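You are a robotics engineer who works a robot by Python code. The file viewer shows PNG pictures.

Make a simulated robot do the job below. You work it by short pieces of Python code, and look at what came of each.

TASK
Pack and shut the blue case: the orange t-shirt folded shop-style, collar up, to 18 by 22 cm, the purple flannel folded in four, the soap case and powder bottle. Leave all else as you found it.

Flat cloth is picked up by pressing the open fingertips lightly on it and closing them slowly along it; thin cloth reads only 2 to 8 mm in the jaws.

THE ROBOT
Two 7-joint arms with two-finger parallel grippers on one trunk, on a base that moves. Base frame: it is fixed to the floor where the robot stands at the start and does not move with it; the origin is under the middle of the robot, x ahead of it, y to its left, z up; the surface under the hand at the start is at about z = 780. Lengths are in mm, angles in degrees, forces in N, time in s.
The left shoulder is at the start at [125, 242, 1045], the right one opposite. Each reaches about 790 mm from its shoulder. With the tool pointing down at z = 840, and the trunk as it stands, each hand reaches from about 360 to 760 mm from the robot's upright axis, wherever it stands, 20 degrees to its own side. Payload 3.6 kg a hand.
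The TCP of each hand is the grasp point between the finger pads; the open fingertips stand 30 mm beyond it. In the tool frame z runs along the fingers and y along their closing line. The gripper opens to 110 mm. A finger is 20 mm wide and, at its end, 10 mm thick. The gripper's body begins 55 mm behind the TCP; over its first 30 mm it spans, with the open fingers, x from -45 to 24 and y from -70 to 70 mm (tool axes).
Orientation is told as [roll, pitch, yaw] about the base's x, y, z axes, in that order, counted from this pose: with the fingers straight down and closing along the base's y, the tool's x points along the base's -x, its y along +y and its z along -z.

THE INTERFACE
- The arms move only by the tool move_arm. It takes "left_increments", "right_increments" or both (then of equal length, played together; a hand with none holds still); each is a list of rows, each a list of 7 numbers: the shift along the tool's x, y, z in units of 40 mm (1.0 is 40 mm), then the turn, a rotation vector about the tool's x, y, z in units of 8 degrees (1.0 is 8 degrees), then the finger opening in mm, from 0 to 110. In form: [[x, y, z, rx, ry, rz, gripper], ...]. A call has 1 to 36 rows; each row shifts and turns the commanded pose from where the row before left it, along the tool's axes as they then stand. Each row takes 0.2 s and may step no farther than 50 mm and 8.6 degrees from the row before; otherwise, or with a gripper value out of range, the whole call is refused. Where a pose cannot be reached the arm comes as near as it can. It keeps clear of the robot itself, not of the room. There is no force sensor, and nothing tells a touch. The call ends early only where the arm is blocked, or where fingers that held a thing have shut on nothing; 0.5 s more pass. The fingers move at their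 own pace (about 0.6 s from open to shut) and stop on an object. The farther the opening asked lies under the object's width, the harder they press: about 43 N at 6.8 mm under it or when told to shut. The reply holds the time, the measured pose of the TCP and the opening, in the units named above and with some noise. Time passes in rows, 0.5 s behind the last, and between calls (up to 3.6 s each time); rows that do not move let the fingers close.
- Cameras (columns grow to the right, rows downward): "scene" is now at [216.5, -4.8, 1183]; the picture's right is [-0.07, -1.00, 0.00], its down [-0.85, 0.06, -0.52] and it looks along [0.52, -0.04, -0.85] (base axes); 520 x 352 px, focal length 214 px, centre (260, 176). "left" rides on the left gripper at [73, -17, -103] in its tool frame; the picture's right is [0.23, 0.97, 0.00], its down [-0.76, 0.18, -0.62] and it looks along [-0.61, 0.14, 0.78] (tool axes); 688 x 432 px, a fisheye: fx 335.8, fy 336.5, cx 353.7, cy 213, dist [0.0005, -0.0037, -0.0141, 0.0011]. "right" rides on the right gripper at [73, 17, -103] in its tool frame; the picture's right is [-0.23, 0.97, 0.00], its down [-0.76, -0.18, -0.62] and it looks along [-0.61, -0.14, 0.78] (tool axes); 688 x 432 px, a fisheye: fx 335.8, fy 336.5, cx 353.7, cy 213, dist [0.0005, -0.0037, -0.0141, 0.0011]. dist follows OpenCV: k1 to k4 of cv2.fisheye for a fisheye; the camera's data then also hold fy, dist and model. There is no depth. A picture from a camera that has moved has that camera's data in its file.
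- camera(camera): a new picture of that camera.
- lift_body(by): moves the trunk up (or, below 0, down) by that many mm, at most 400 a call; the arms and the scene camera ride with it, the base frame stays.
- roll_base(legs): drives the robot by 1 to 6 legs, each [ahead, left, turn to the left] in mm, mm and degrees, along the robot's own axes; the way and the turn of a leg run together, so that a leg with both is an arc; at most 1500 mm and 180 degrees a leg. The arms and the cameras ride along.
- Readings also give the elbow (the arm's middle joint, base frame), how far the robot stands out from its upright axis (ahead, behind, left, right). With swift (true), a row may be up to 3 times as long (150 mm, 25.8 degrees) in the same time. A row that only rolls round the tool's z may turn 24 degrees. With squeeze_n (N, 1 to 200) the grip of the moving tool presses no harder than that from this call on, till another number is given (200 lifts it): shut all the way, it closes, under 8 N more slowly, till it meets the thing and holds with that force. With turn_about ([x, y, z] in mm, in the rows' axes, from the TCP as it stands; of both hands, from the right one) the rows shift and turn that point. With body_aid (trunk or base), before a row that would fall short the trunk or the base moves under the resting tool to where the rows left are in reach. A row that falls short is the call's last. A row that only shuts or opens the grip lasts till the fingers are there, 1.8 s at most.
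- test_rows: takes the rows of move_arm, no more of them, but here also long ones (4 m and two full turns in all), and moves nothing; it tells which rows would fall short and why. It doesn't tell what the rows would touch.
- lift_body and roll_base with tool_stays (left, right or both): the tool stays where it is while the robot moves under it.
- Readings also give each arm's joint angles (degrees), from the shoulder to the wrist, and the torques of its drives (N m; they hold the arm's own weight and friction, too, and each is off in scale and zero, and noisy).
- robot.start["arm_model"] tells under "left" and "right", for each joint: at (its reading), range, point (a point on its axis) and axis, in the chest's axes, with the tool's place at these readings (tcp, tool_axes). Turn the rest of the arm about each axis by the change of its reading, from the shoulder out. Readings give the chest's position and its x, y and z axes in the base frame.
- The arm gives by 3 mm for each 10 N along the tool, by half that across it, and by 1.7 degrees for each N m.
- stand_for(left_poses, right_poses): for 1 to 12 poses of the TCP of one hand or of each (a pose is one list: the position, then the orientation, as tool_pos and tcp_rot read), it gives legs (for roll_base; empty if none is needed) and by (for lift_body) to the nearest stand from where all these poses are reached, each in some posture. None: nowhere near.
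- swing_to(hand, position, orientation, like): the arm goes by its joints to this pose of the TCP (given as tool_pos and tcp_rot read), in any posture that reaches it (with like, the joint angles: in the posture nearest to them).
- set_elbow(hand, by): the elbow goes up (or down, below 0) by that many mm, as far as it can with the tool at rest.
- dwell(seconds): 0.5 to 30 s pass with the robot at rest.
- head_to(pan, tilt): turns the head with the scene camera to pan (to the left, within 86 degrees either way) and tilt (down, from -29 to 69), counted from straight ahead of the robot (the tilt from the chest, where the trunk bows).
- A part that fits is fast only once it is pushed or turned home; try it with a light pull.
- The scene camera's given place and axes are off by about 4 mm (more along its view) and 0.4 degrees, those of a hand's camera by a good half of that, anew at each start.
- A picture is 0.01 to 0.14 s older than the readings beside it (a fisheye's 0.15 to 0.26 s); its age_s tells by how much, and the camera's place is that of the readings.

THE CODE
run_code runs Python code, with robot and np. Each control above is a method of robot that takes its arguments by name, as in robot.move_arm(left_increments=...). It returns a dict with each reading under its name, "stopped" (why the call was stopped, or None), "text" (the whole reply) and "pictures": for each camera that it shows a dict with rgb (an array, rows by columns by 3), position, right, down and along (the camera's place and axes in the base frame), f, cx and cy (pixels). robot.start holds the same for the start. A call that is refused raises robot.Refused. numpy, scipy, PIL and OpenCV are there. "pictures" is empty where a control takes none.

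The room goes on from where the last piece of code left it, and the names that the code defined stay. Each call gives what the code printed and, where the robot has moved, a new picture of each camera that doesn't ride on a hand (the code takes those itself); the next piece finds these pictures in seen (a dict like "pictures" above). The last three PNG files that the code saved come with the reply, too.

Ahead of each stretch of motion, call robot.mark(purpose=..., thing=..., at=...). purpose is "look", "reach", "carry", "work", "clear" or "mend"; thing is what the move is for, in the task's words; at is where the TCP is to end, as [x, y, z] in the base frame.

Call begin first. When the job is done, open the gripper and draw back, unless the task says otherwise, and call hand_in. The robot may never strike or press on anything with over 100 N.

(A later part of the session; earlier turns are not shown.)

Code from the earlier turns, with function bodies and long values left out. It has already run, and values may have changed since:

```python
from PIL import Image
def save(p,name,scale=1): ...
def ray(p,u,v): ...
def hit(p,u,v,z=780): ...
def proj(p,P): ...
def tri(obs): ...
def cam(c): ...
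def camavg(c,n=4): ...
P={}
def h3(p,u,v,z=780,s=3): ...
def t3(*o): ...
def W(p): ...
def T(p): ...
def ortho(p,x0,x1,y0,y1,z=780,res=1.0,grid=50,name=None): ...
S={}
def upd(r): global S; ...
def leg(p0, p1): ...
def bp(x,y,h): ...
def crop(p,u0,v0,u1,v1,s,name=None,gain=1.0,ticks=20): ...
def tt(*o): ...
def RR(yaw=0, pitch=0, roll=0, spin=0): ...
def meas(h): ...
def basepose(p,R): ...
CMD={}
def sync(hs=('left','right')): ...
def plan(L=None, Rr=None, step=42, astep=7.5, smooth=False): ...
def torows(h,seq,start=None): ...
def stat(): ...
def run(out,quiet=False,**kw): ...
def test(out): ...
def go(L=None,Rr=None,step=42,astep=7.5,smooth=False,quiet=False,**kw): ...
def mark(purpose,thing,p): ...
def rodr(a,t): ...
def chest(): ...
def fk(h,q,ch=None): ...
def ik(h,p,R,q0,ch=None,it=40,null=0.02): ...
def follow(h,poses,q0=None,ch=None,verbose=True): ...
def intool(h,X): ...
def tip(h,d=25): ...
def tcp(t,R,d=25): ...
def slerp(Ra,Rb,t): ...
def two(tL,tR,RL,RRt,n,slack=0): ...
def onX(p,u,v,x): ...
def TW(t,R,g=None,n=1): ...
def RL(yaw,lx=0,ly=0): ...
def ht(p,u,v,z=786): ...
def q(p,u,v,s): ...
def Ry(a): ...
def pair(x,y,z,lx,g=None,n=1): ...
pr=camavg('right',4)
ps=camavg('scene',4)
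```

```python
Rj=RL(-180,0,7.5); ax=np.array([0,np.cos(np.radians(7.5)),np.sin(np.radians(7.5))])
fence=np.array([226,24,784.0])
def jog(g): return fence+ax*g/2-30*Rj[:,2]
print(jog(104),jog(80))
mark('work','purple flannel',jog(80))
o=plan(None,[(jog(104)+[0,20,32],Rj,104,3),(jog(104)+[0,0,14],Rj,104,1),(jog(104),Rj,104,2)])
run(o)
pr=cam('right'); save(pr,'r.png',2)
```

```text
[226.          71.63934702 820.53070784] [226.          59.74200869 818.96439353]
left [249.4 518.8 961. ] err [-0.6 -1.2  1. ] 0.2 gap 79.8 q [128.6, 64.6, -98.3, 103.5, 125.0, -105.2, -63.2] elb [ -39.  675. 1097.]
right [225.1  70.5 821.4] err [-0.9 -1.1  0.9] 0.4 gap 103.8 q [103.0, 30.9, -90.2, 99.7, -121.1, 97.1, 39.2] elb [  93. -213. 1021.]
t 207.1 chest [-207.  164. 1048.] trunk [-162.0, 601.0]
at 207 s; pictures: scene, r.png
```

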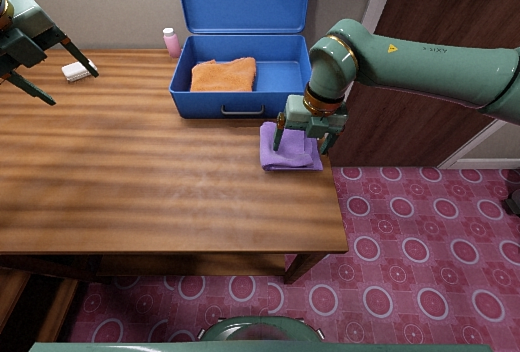

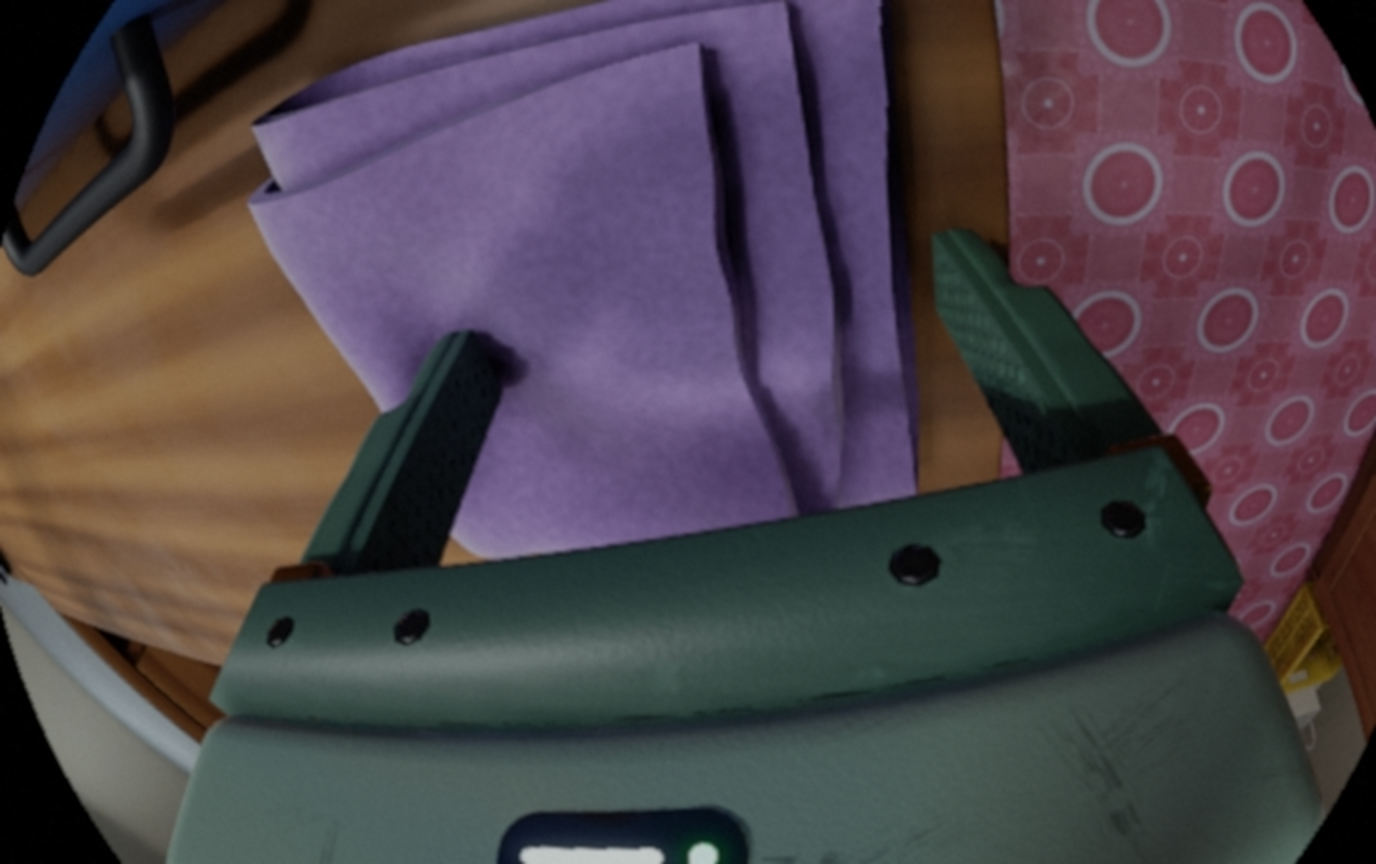

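```python
o=plan(None,[(jog(80)+[0,3,0],Rj,80,6)])
run(o)
pr=cam('right'); save(pr,'r.png',2)
ps=camavg('scene',2)
crop(ps,245,110,345,180,9,'c.png',gain=1.3,ticks=10);
```

```text
left [249.1 518.9 961.1] err [-0.9 -1.1  1.1] 0.2 gap 79.8 q [128.5, 64.6, -98.3, 103.5, 125.0, -105.2, -63.2] elb [ -39.  675. 1097.]
right [225.7  61.8 820.6] err [-0.3 -1.   1.6] 0.4 gap 78.6 q [102.9, 32.3, -90.2, 100.2, -120.8, 96.9, 38.3] elb [  89. -220. 1021.]
t 208.7 chest [-208.  164. 1048.] trunk [-162.0, 601.0]
at 209 s; pictures: scene, r.png, c.png
```

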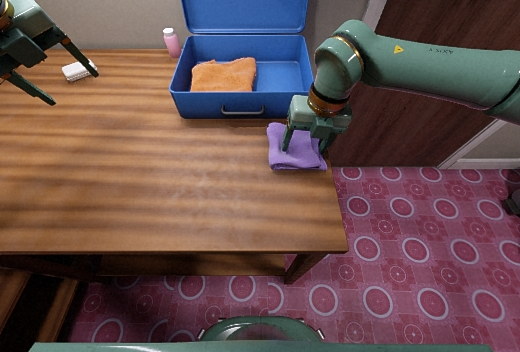

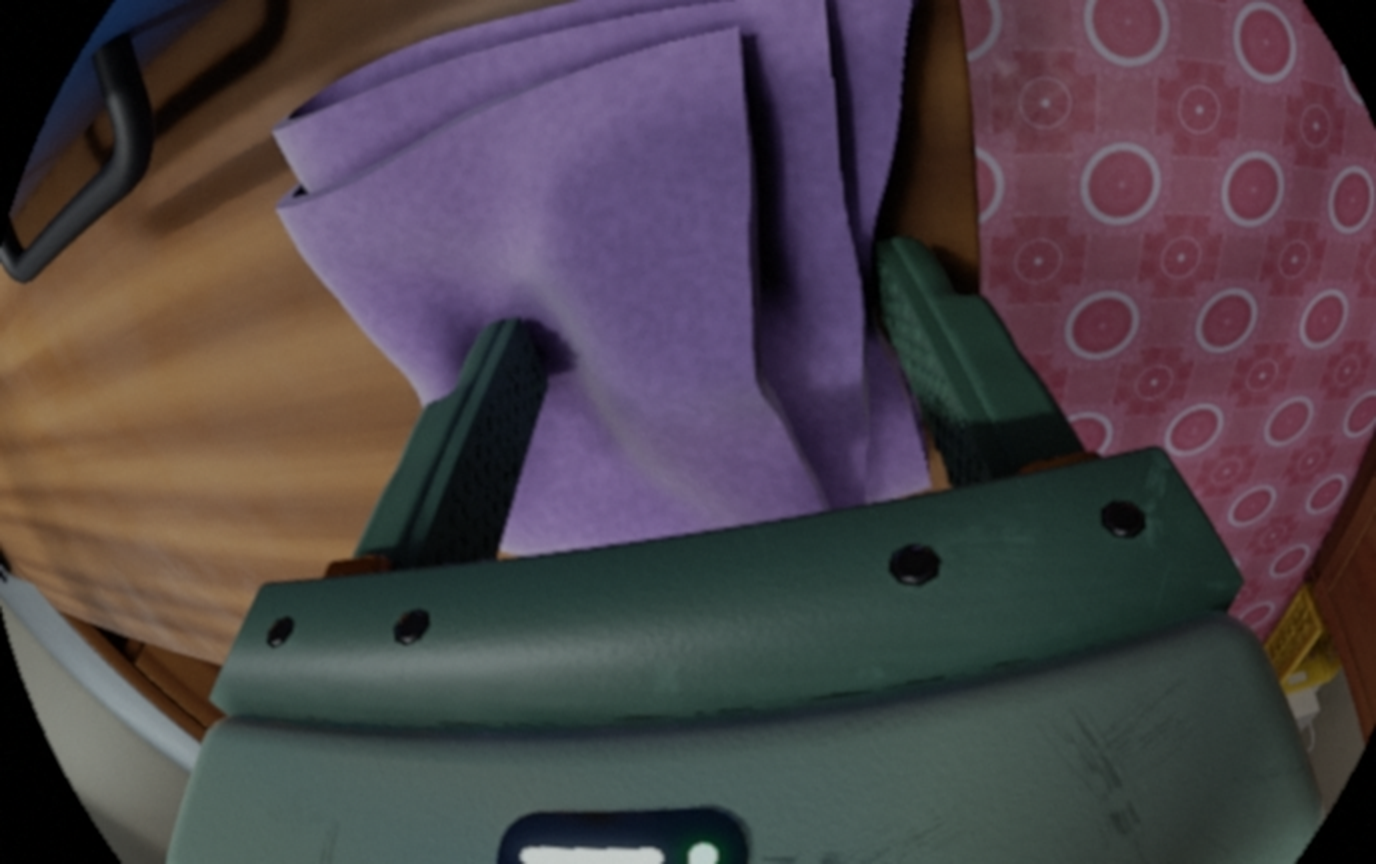

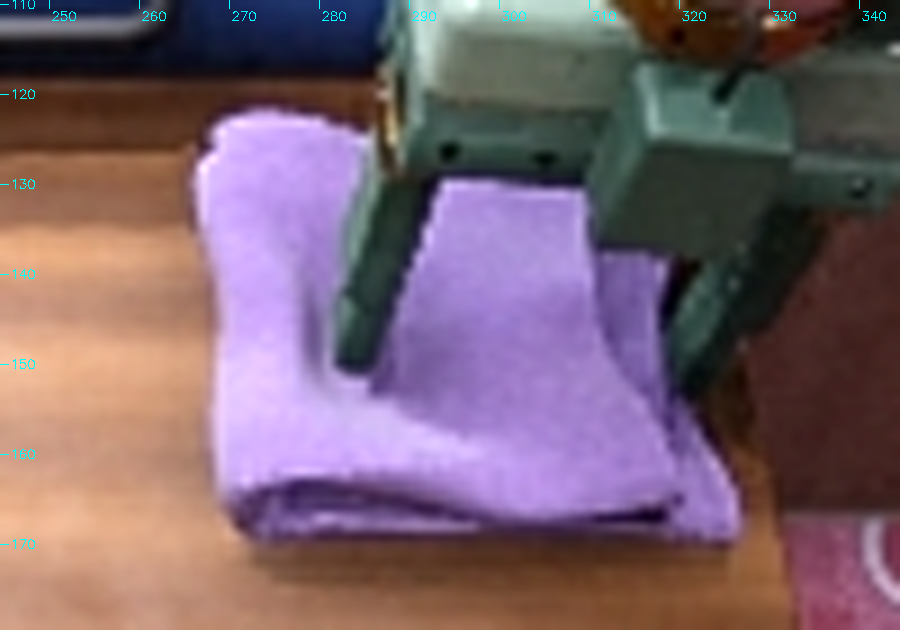

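```python
Rp=RL(-180,0,-9)
mark('reach','purple flannel',[226,140,865])
p=CMD['right'][0]
o=plan(None,[(p+[0,0,28],Rj,80,1),([226,100,868],RL(-180,0,0),64,1),([226,140,868],Rp,48,2)])
run(o)
pr=camavg('right',3); save(pr,'r.png',2)
a=ortho(pr,140,320,-10,200,z=792,res=0.3,grid=20,name='o1.png')
ps=camavg('scene',3)
crop(ps,245,110,345,180,9,'c.png',gain=1.3,ticks=10);
```

```text
left [249.6 518.4 961.2] err [-0.4 -1.6  1.2] 0.2 gap 79.8 q [128.6, 64.6, -98.3, 103.5, 125.0, -105.2, -63.1] elb [ -38.  674. 1097.]
right [225.2 138.1 868.6] err [-0.8 -1.9  0.6] 0.1 gap 47.7 q [115.4, 9.5, -98.1, 85.2, -121.1, 113.4, 37.6] elb [ 121. -102. 1082.]
t 210.1 chest [-207.  164. 1048.] trunk [-162.0, 601.0]
at 210 s; pictures: scene, r.png, o1.png, c.png
```

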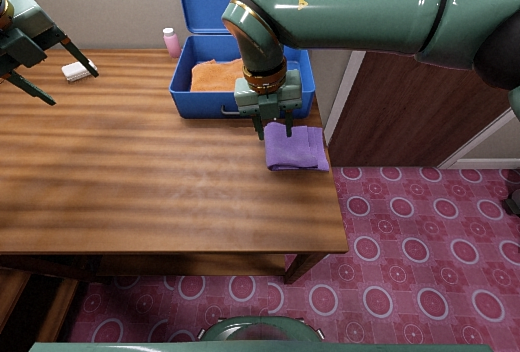

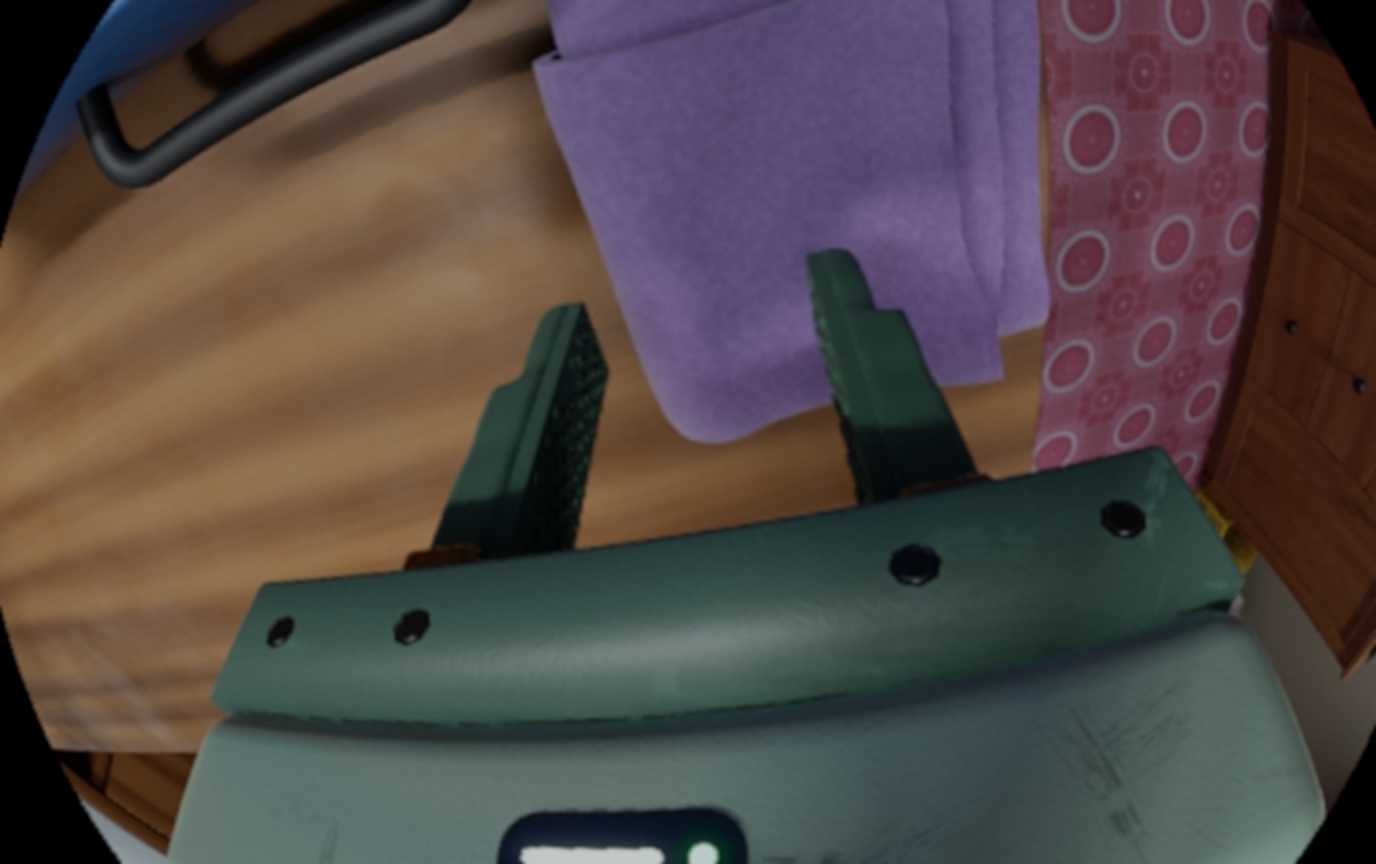

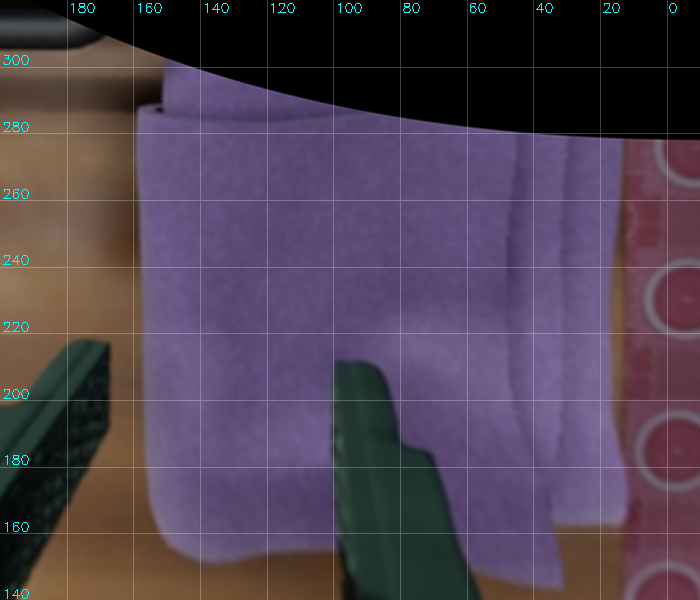

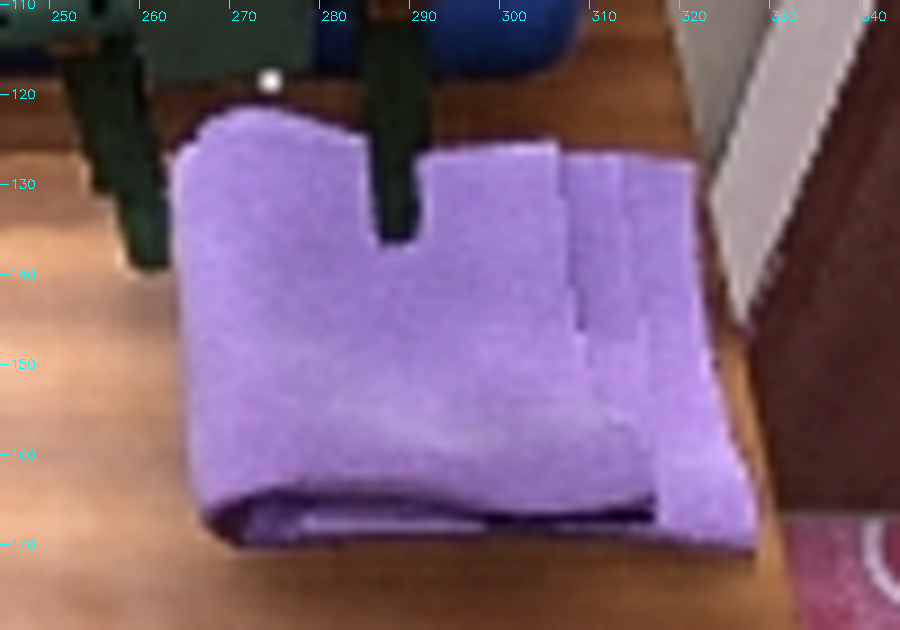

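```python
P['fl_j']=pr; P['fl_js']=ps
print(list(P.keys()))
import glob,os
print(sorted(glob.glob('*.png'),key=os.path.getmtime)[-20:])
```

```text
['s0', 'l0', 'r0', 's1', 's2', 's3', 's4', 'l4', 'r4', 'l5', 'l6', 's7', 'r7', 'l7', 's8', 'l8', 'l9', 's9', 'l10', 'l11', 's12', 'r12', 'l12', 's13', 'r13', 'l13', 's14', 'r14', 's15', 'r15', 's16', 'r16', 's17', 'r17', 'l17', 's18', 's19', 's20', 'l20', 'r20', 's21', 'l21', 's22', 'l22', 'r22', 's23', 'l23', 's24', 'l24', 's25', 'l25', 'r25', 'l26', 'r26', 'l27', 'r27', 's27', 's28', 'l28', 'r28', 's29', 'l29', 'r29', 's30', 'l30', 'r30', 'l31', 'r31', 'l32', 'r32', 's33', 'l33', 'r33', 's34', 'l34', 'r34', 's35', 'l35', 'r35', 'l36', 'r36', 'l37', 'r37', 's38', 'l38', 'r38', 's39', 'l39', 'r39', 's40', 'l40', 'r40', 's41', 'l41', 'r41', 's42', 'l42', 'r42', 's43', 'l43', 'r43', 'l44', 'r44', 'l45', 'r45', 's46', 'l46', 'r46', 's47', 'l47', 'r47', 'r48', 'r49', 'r50', 's51', 'r51', 's52', 'r52', 'fl_j', 'fl_js']
['scene.png', 'left.png', 'right.png', 'a.png', 'b.png', 's.png', 'o.png', 'o2.png', 'r.png', 'o1.png', 'c.png']
at 210 s; pictures: none, as the robot has not moved
```

```python
ims=[P[k]['rgb'] for k in ['r47','r48','r49','r50','r51','r52']]
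Image.fromarray(np.vstack([np.hstack(ims[i:i+2]) for i in (0,2,4)])).save('a.png')
ims=[ortho(P[k],100,340,-30,400,z=786,res=0.7,grid=50) for k in ['s46','s47','s51','s52']]
Image.fromarray(np.vstack([np.hstack(ims[i:i+2]) for i in (0,2)])).save('b.png')
```

```text
at 210 s; pictures: a.png, b.png
```

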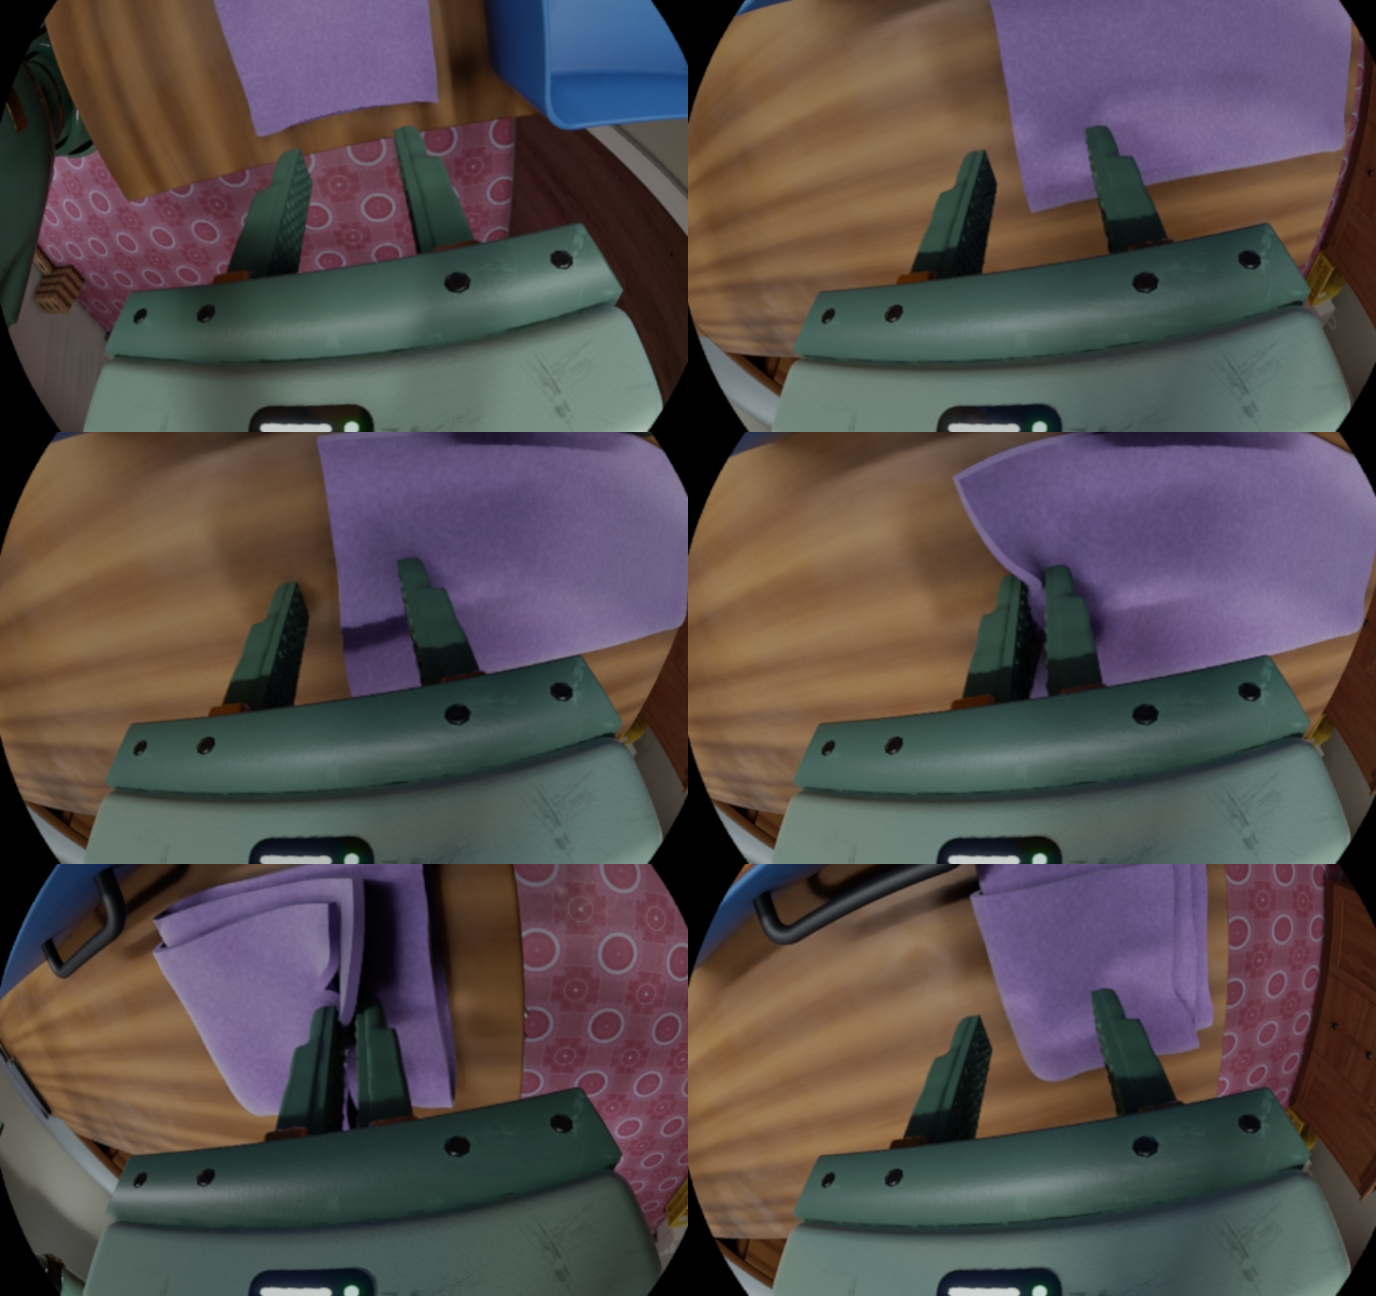

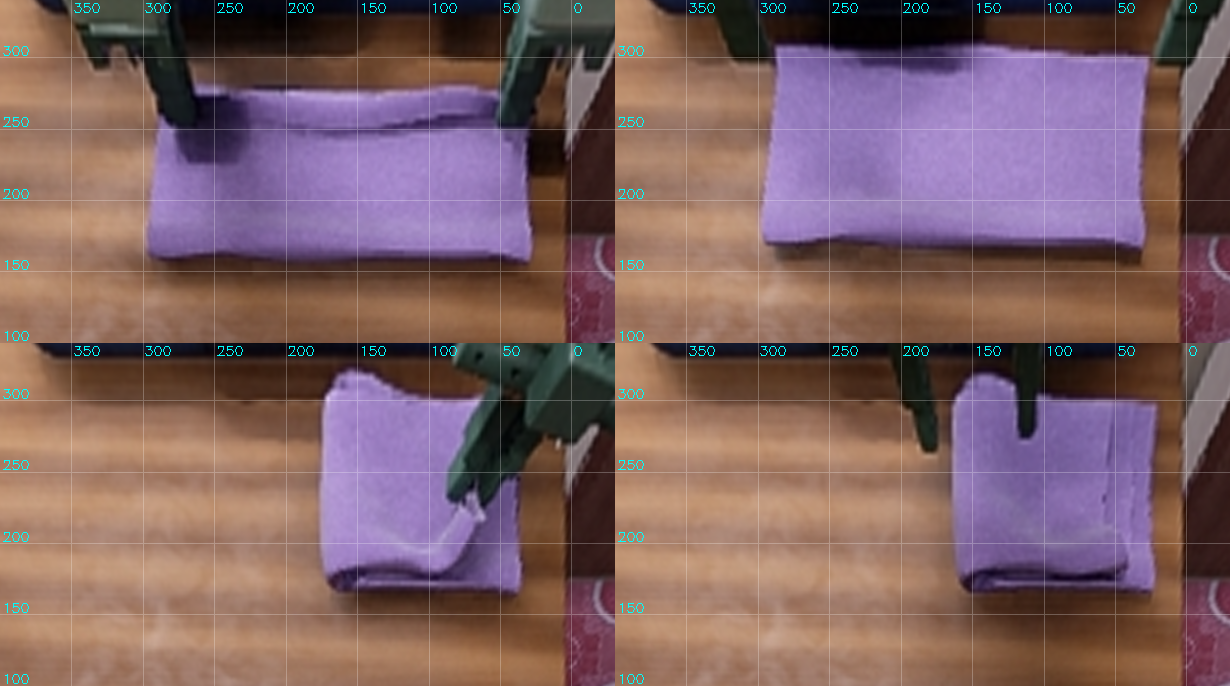

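```python
print(S['text'])
def sf(L=None,Rr=None):
    kw={}
    if L: kw['left_poses']=[basepose(*w[:2]) for w in L]
    if Rr: kw['right_poses']=[basepose(*w[:2]) for w in Rr]
    r=robot.stand_for(**kw); return r.get('legs'),r.get('by'),r['text'][:200]
for X in (380,412,450,500,550,600,650):
    print(X,sf(None,[TW([X,165,797],RL(-180,0,25)),TW([X,70,930],RL(-180,0,0))]))
```

```text
clock: 210.1
left_tool_pos: [916.9, 36.8, 961.2]
left_tcp_rot: [10.6, 10.7, 157.6]
left_finger_gap: 79.8
left_joint angles: [128.6, 64.6, -98.3, 103.5, 125.0, -105.2, -63.1]
left_joint torques: [10.75, -3.15, 6.71, -1.8, 0.22, 0.25, -0.06]
left_elbow: [955.9, 362.0, 1096.9]
right_tool_pos: [554.3, -80.5, 868.6]
right_tcp_rot: [9.0, -0.1, 111.5]
right_finger_gap: 47.7
right_joint angles: [115.4, 9.5, -98.1, 85.2, -121.1, 113.4, 37.6]
right_joint torques: [11.76, 1.1, 5.45, -0.32, -0.11, -0.03, 0.11]
right_elbow: [293.1, -72.2, 1082.0]
right joints allow a turn about the tool's z of: [150.0, -210.0]
trunk travel left (down, up): [-162.0, 601.0]
robot x, y, heading: [378.9, 432.9, -68.4]
stands out: [640.0, 320.0, 580.0, 330.0]
chest position: [418.8, 331.0, 1048.2]
chest axes: [[0.3516, -0.8872, -0.2986], [0.9297, 0.3684, 0.0002], [0.1098, -0.2777, 0.9544]]
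head pan, tilt: [-0.1, 57.9]
380 ([[75.0, 0.0, 0.0], [0.0, 0.0, 15.0]], 0.0, 'legs: [[75.0, 0.0, 0.0], [0.0, 0.0, 15.0]]\nby: 0.0')
412 ([[75.0, 75.0, 0.0], [0.0, 0.0, 15.0]], 0.0, 'legs: [[75.0, 75.0, 0.0], [0.0, 0.0, 15.0]]\nby: 0.0')
450 ([[75.0, 0.0, 0.0], [0.0, 0.0, 30.0]], 0.0, 'legs: [[75.0, 0.0, 0.0], [0.0, 0.0, 30.0]]\nby: 0.0')
500 ([[75.0, 0.0, 0.0], [0.0, 0.0, 60.0]], 0.0, 'legs: [[75.0, 0.0, 0.0], [0.0, 0.0, 60.0]]\nby: 0.0')
550 ([[300.0, -450.0, 0.0], [0.0, 0.0, 60.0]], 0.0, 'legs: [[300.0, -450.0, 0.0], [0.0, 0.0, 60.0]]\nby: 0.0')
600 ([[375.0, -450.0, 0.0], [0.0, 0.0, 60.0]], 0.0, 'legs: [[375.0, -450.0, 0.0], [0.0, 0.0, 60.0]]\nby: 0.0')
650 ([[450.0, -450.0, 0.0], [0.0, 0.0, 60.0]], 0.0, 'legs: [[450.0, -450.0, 0.0], [0.0, 0.0, 60.0]]\nby: 0.0')
at 210 s; pictures: scene
```

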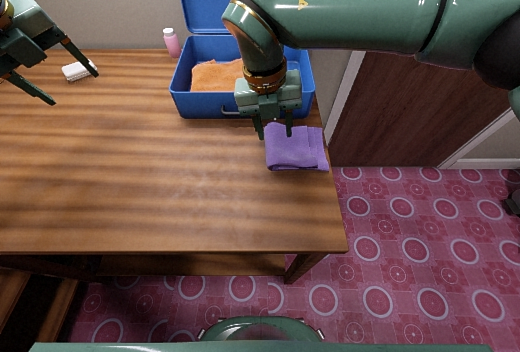

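```python
def chb(bx,by,dz):
    L=362; th=np.arccos((346+dz)/L); c,s=np.cos(th),np.sin(th)
    return np.array([bx+L*s,by,1048+dz]),np.array([[c,0,s],[0,1,0],[-s,0,c]])
print(chest(),chb(-317,164,0))
wps=[TW([229,140,795],RL(-180,0,-9)),TW([229,130,795],RL(-180,0,-25)),TW([235,110,930],RL(-170,5,-15)),TW([330,108,1010],RL(-130,25,0)),TW([450,108,1000],RL(-90,35,0)),TW([460,108,900],RL(-90,35,0)),TW([410,108,850],RL(-90,20,0)),TW([374,108,800],RL(-90,0,0))]
for dz in (0,-30):
    ch=chb(-317,164,dz); q0,_,_,_=ik('right',*CMD['right'],S['right_joint angles'],ch)
    print(dz); follow('right',wps,q0,ch)
```

```text
(array([-207.32960984,  163.61256946, 1048.2       ]), array([[ 9.54330291e-01, -2.84260770e-04,  2.98619006e-01],
       [ 3.09309296e-04,  1.00003028e+00, -1.38730130e-04],
       [-2.98600000e-01,  2.00000000e-04,  9.54400000e-01]])) (array([-210.56692243,  164.        , 1048.        ]), array([[ 0.9558011 ,  0.        ,  0.29401403],
       [ 0.        ,  1.        ,  0.        ],
       [-0.29401403,  0.        ,  0.9558011 ]]))
0
right [229. 144. 820.] err 0.0 [ 111.    8. -101.   82. -122.  107.   40.] elb [ 121.  -90. 1056.]
right [229. 141. 818.] err 0.0 [ 115.   -3. -112.   72. -123.  118.   33.] elb [ 116.  -33. 1073.]
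right [233. 116. 954.] err 0.0 [ 130.    9. -104.   84. -115.  118.   21.] elb [  98.  -97. 1160.]
right [ 319.  108. 1033.] err 0.0 [ 134.   16.  -99.   80. -117.   99.  -16.] elb [  86. -136. 1176.]
right [ 436.  108. 1020.] err 0.0 [ 127.    5. -103.   51. -117.   83.  -65.] elb [ 104.  -75. 1144.]
right [446. 108. 920.] err 0.0 [ 118.    5. -106.   54. -120.   73.  -56.] elb [ 117.  -80. 1094.]
right [401. 108. 873.] err 0.0 [ 115.    6. -105.   54. -115.   83.  -64.] elb [ 119.  -82. 1077.]
right [374. 108. 825.] err 0.0 [ 108.   -5. -105.   28. -108.  101.  -89.] elb [ 116.  -21. 1039.]
-30
right [229. 144. 820.] err 0.0 [ 125.   11.  -97.   99. -122.  112.   51.] elb [ 187. -111. 1039.]
right [229. 141. 818.] err 0.0 [ 132.    1. -107.   91. -120.  121.   45.] elb [ 183.  -54. 1068.]
right [233. 116. 954.] err 0.0 [ 146.   13.  -97.   98. -115.  125.   29.] elb [ 156. -117. 1145.]
right [ 319.  108. 1033.] err 0.0 [ 146.   21.  -89.   94. -124.  112.  -13.] elb [ 145. -160. 1148.]
right [ 436.  108. 1020.] err 0.0 [ 144.   14.  -97.   74. -125.   94.  -57.] elb [ 160. -125. 1134.]
right [446. 108. 920.] err 0.0 [ 137.   15. -104.   79. -127.   81.  -45.] elb [ 173. -130. 1096.]
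right [401. 108. 873.] err 0.0 [ 132.   15. -102.   80. -121.   90.  -51.] elb [ 178. -133. 1073.]
right [374. 108. 825.] err 0.0 [ 126.   11. -101.   68. -112.  101.  -66.] elb [ 186. -111. 1040.]
at 210 s; pictures: none, as the robot has not moved
```

```python
mark('reach','purple flannel',[229,150,817])
cl,cr=CMD['left'],CMD['right']
upd(robot.lift_body(by=-30)); sync(); stat()
print(S['stands out'],S['chest axes'],S['head pan, tilt'],chest())
pr=cam('right'); save(pr,'r.png',2)
a=ortho(pr,140,320,-10,200,z=794,res=0.3,grid=20,name='o1.png')
```

```text
left [248.9 518.8 931.4] err [0. 0. 0.] 0.0 gap 79.8 q [108.8, 65.7, -69.9, 106.7, 126.4, -120.0, -54.6] elb [ -23.  679. 1021.]
right [225.4 139.  838.6] err [0. 0. 0.] 0.0 gap 47.7 q [122.1, 9.5, -103.3, 88.6, -113.2, 106.7, 42.9] elb [ 131. -101. 1074.]
t 211.2 chest [-194.  164. 1019.] trunk [-132.0, 631.0]
[640.0, 320.0, 580.0, 330.0] [[0.3472, -0.8756, -0.3357], [0.9296, 0.3686, -0.0001], [0.1239, -0.312, 0.942]] [-0.1, 57.9] (array([-194.29485679,  163.93693491, 1019.1       ]), array([[ 9.41925136e-01, -5.07028523e-04,  3.35700896e-01],
       [ 4.88537570e-04,  1.00001093e+00,  3.44446164e-04],
       [-3.35700000e-01, -1.00000000e-04,  9.42000000e-01]]))
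at 211 s; pictures: scene, r.png, o1.png
```

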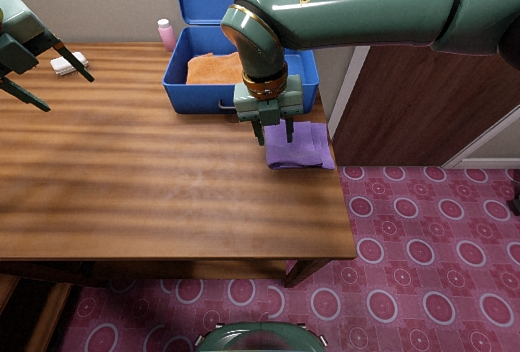

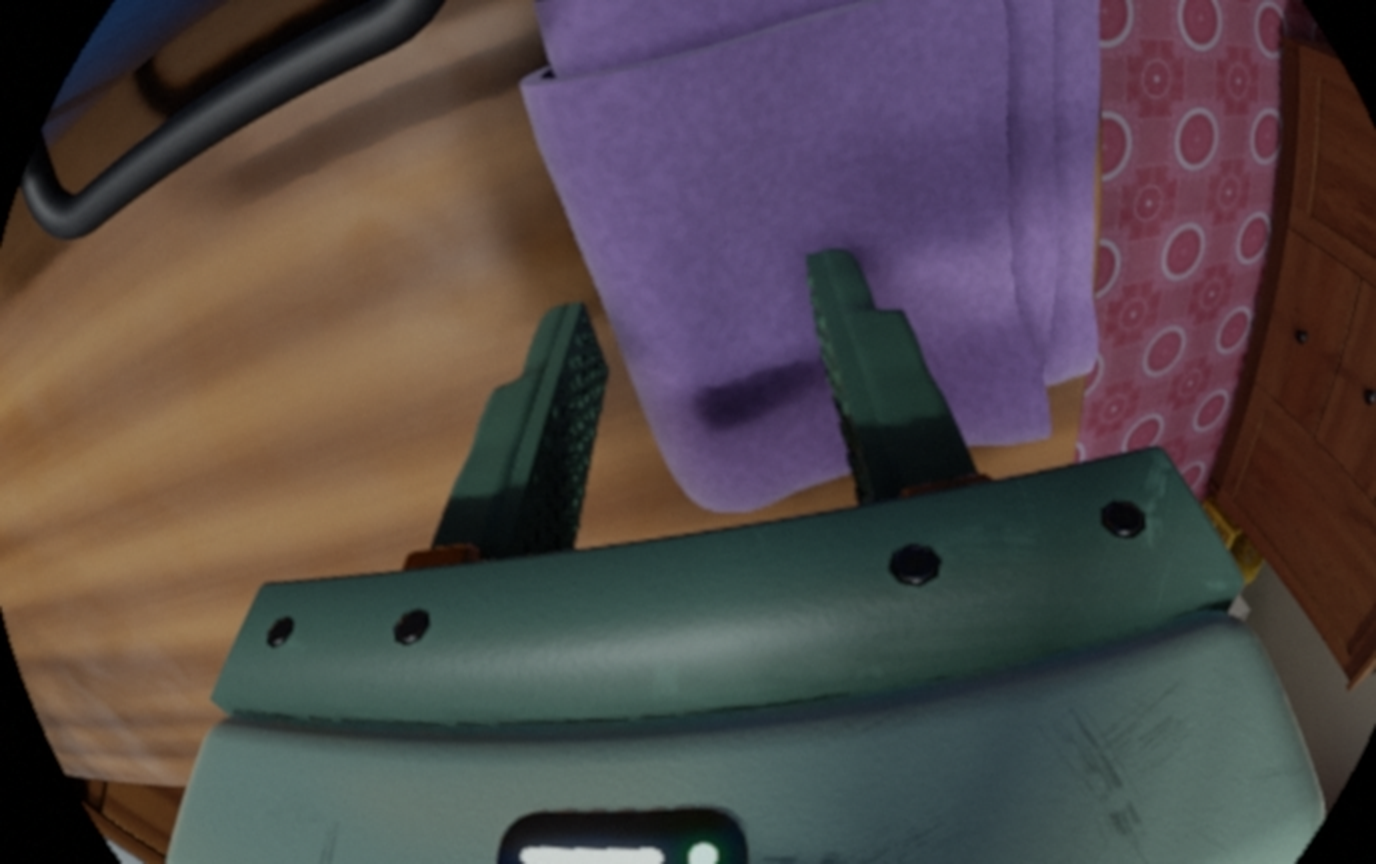

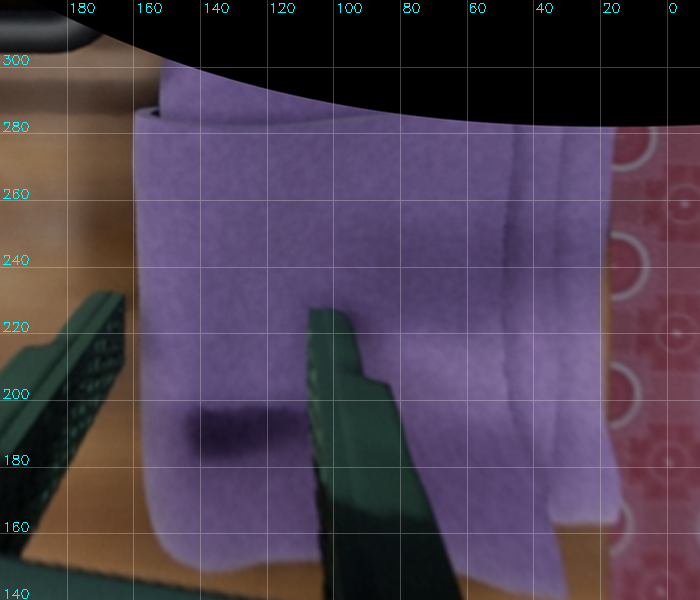

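```python
def pinch(pin,g,lean):
    R=RL(-180,0,-lean); a=np.array([0,np.cos(np.radians(lean)),-np.sin(np.radians(lean))])
    return np.array(pin,float)+a*g/2-30*R[:,2],R
pin=[228,123,792.5]
p,R=pinch(pin,48,9.3)
w=[(p+[0,0,14],R,48,1),(p,R,48,2),(p,R,48,1)]
for g,l,gc in [(41,10.7,41),(34,12.4,34),(27,15,27),(20,18.5,20),(14,22,14),(10,24,0)]:
    p,R=pinch(pin,g,l); w.append((p,R,gc,1))
w.append((p,R,0,1))
o=plan(None,w); print(len(o['right']))
run(o)
pr=cam('right'); save(pr,'r.png',2)
ps=camavg('scene',3)
crop(ps,235,100,345,180,8,'c.png',gain=1.3,ticks=10);
```

```text
11
left [248.8 518.9 930.9] err [-0.1  0.1 -0.5] 0.1 gap 79.8 q [108.8, 65.7, -70.0, 106.7, 126.4, -119.9, -54.7] elb [ -23.  679. 1021.]
right [228.2 141.  820.4] err [0.2 1.2 2.5] 0.2 gap 9.9 q [124.3, -1.9, -113.0, 79.1, -114.4, 114.7, 37.5] elb [ 128.  -41. 1081.]
t 213.9 chest [-195.  164. 1019.] trunk [-132.0, 631.0]
at 214 s; pictures: scene, r.png, c.png
```

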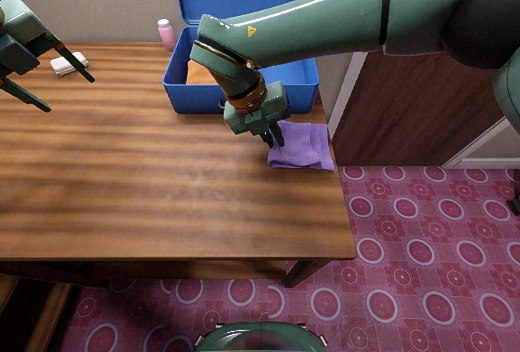

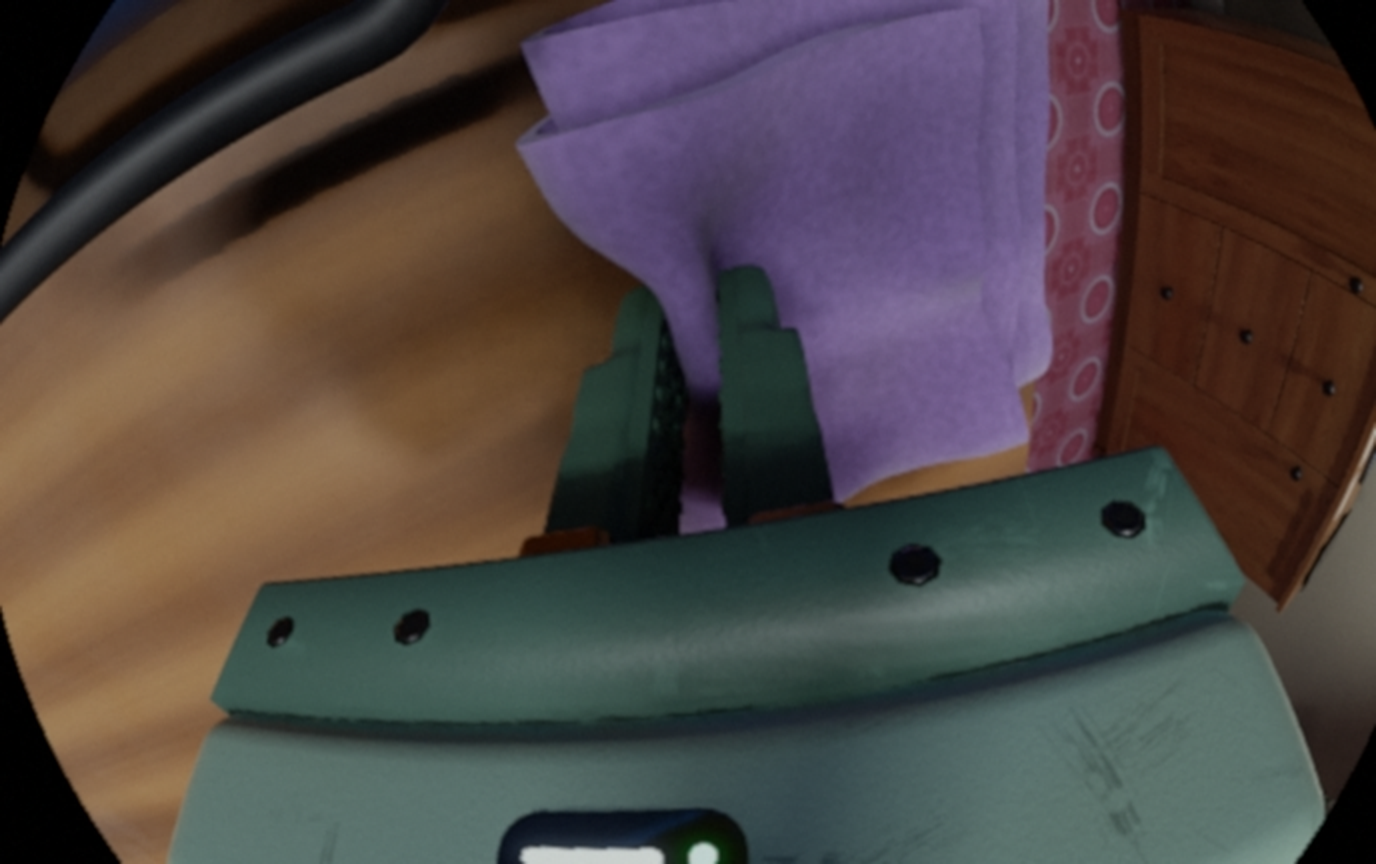

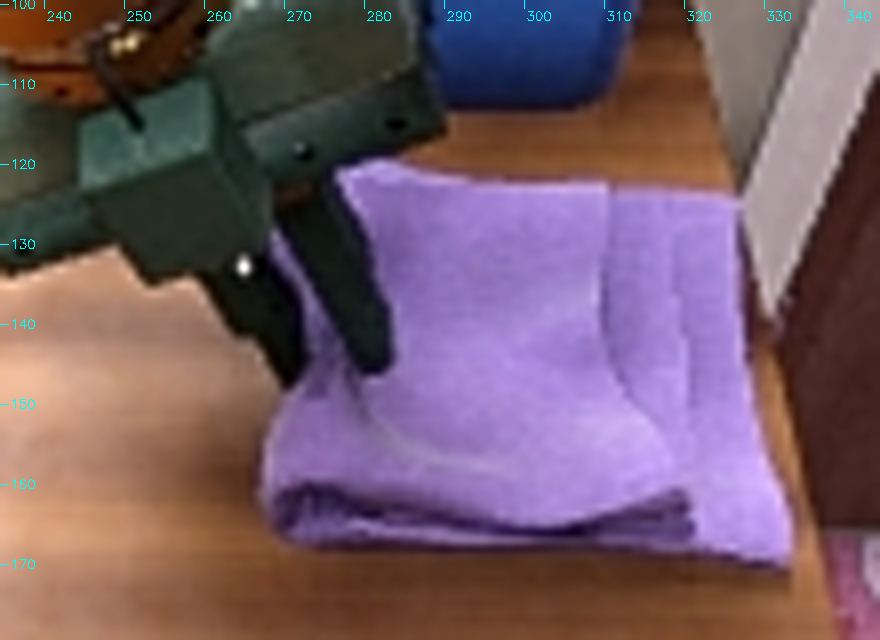

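```python
mark('carry','purple flannel',[374,108,825])
w=[TW([228,122,820],RL(-180,0,-24),0),TW([230,105,880],RL(-180,0,-20),0,2),TW([245,100,960],RL(-162,8,-12),0),TW([320,104,1010],RL(-128,20,-5),0),TW([410,108,1008],RL(-100,27,0),0),TW([445,108,985],RL(-90,28,0),0)]
o=plan(None,w,step=38,astep=8,smooth=1); print(len(o['right'])); test(o)
run(o)
pr=cam('right'); save(pr,'r.png',2); P['r60']=pr
ps=camavg('scene',3); P['s60']=ps
crop(ps,200,0,345,130,6,'c.png',gain=1.3,ticks=10);
```

```text
17
every row is in reach
left [249.2 518.6 931. ] err [ 0.3 -0.2 -0.4] 0.1 gap 79.8 q [108.9, 65.7, -70.0, 106.7, 126.4, -120.0, -54.6] elb [ -23.  679. 1021.]
right [ 433.   107.9 1007.1] err [-0.2 -0.1  0. ] 0.3 gap 8.4 q [133.7, 2.7, -106.8, 46.7, -107.1, 89.0, -72.7] elb [ 113.  -64. 1133.]
t 217.8 chest [-194.  164. 1019.] trunk [-132.0, 631.0]
at 219 s; pictures: scene, r.png, c.png
```

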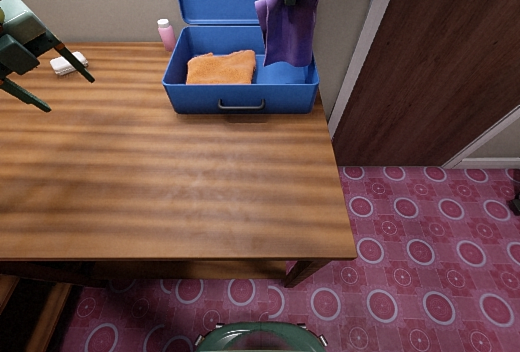

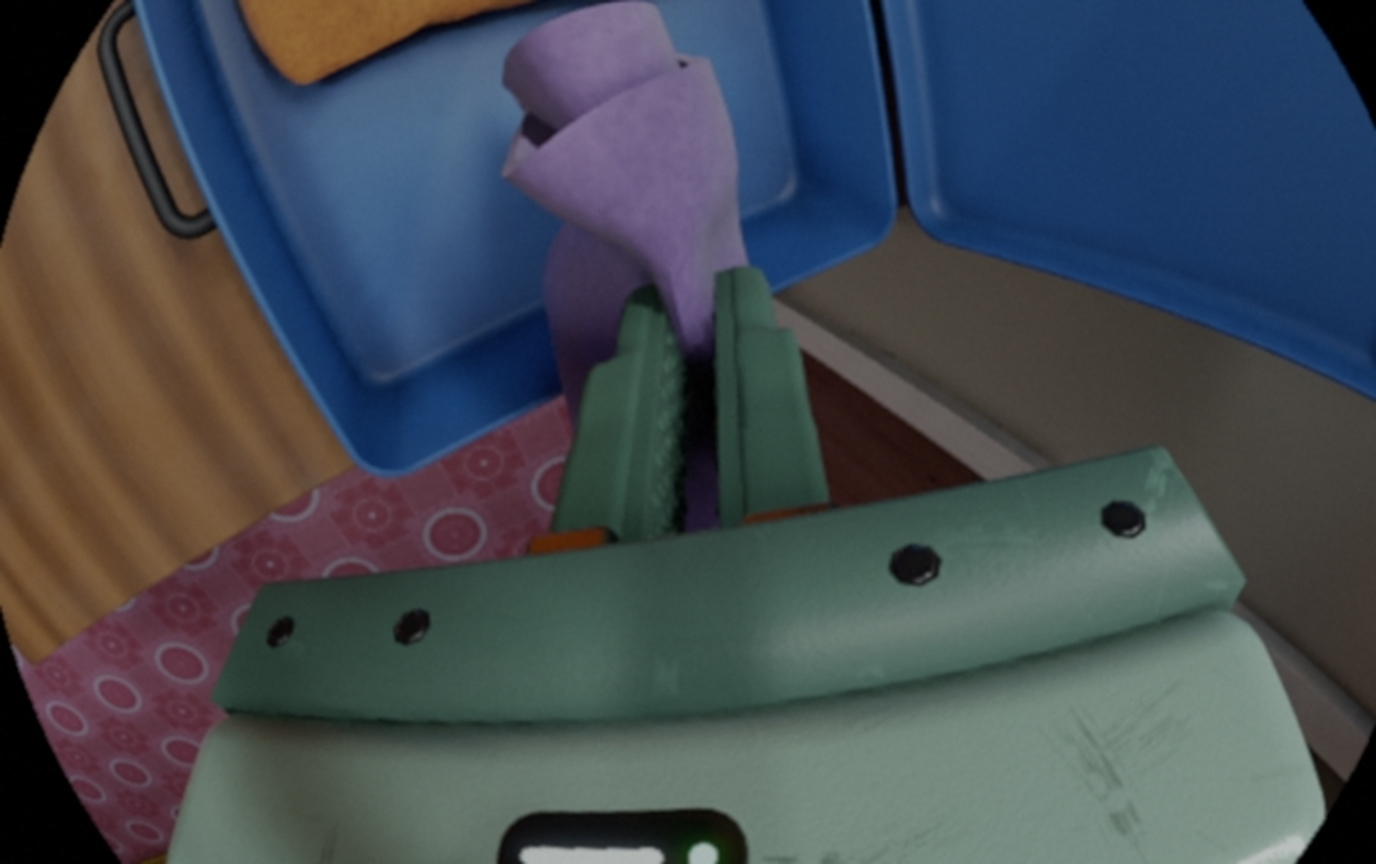

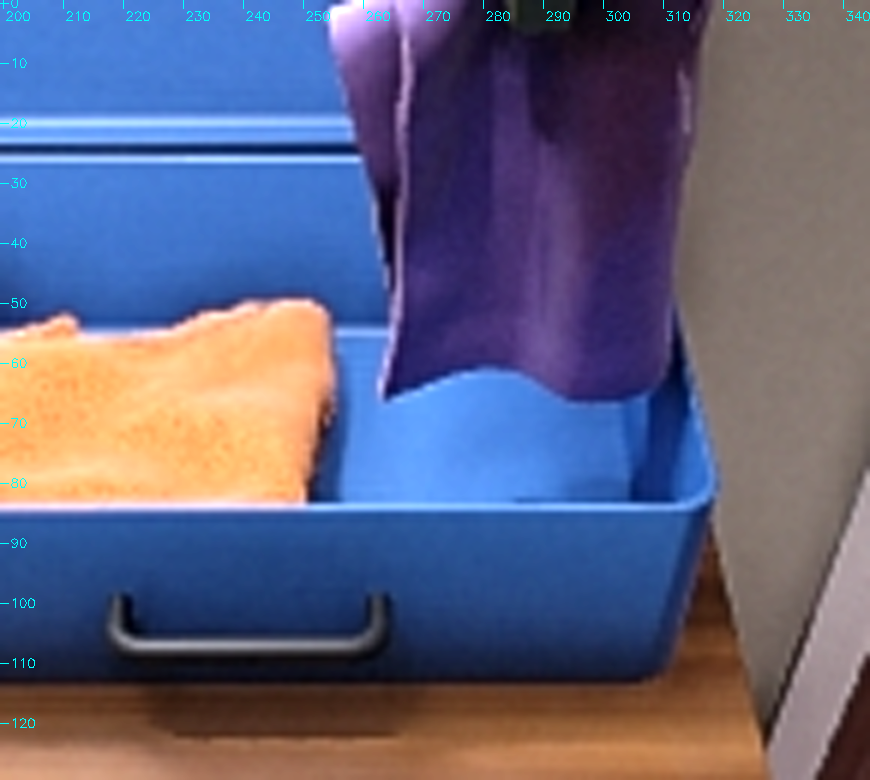

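```python
for z in (850,860,870):
    print(z,[ht(ps,u,v,z) for u,v in [(263.3,65.7),(281,61),(300,66),(310,62)]])
print(tip('right',30))
a=ortho(pr,320,640,0,260,z=786,res=0.4,grid=20,name='o1.png')
```

```text
850 [array([428.5, 155.1, 850. ]), array([449.1, 110.5, 850. ]), array([427.2,  65.1, 850. ]), array([444.5,  38.4, 850. ])]
860 [array([411.6, 155.4, 860. ]), array([431.5, 112.3, 860. ]), array([410.3,  68.4, 860. ]), array([427.1,  42.5, 860. ])]
870 [array([394.7, 155.7, 870. ]), array([413.9, 114.1, 870. ]), array([393.4,  71.7, 870. ]), array([409.7,  46.7, 870. ])]
[447.34735781 108.         980.58526204]
at 219 s; pictures: o1.png
```

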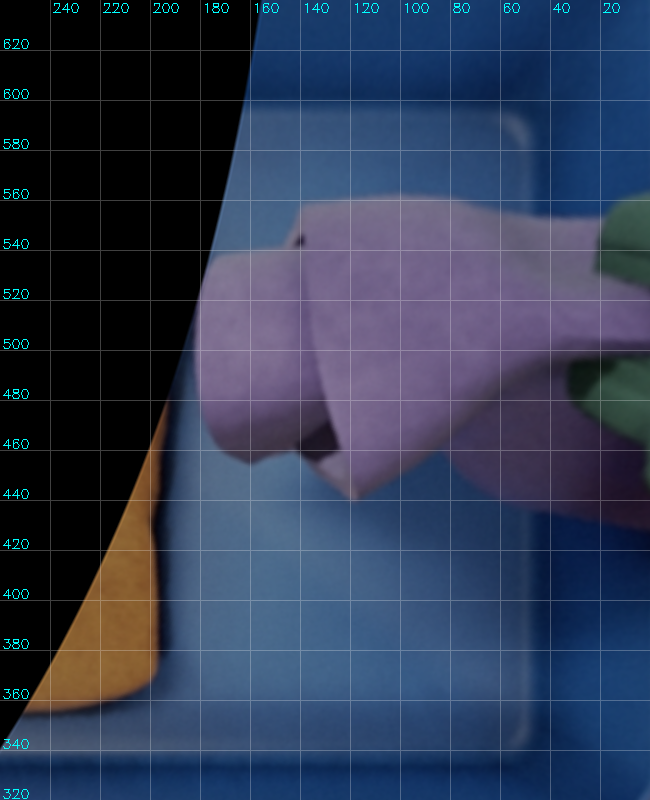

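```python
w=[TW([495,116,965],RL(-90,40,0),0),TW([520,116,930],RL(-90,45,0),0),TW([505,116,908],RL(-90,45,0),0),TW([465,116,884],RL(-90,38,0),0,2),TW([425,116,852],RL(-90,28,0),0,2)]
o=plan(None,w,step=32,astep=7.5,smooth=1); print(len(o['right'])); r=test(o)
assert 'every row' in r['text']
run(o)
pr=cam('right'); save(pr,'r.png',2); P['r61']=pr
ps=camavg('scene',3); P['s61']=ps
crop(ps,200,0,345,130,6,'c.png',gain=1.3,ticks=10);
```

```text
9
every row is in reach
left [249.6 519.2 930.5] err [ 0.8  0.3 -0.9] 0.1 gap 79.8 q [108.8, 65.7, -70.0, 106.7, 126.4, -119.9, -54.7] elb [ -23.  679. 1021.]
right [412.8 116.  873.8] err [-0.5 -0.  -0.3] 0.6 gap 8.1 q [124.4, 8.5, -110.6, 66.2, -115.2, 75.6, -50.5] elb [ 130.  -97. 1082.]
t 221.5 chest [-194.  164. 1019.] trunk [-132.0, 631.0]
at 222 s; pictures: scene, r.png, c.png
```

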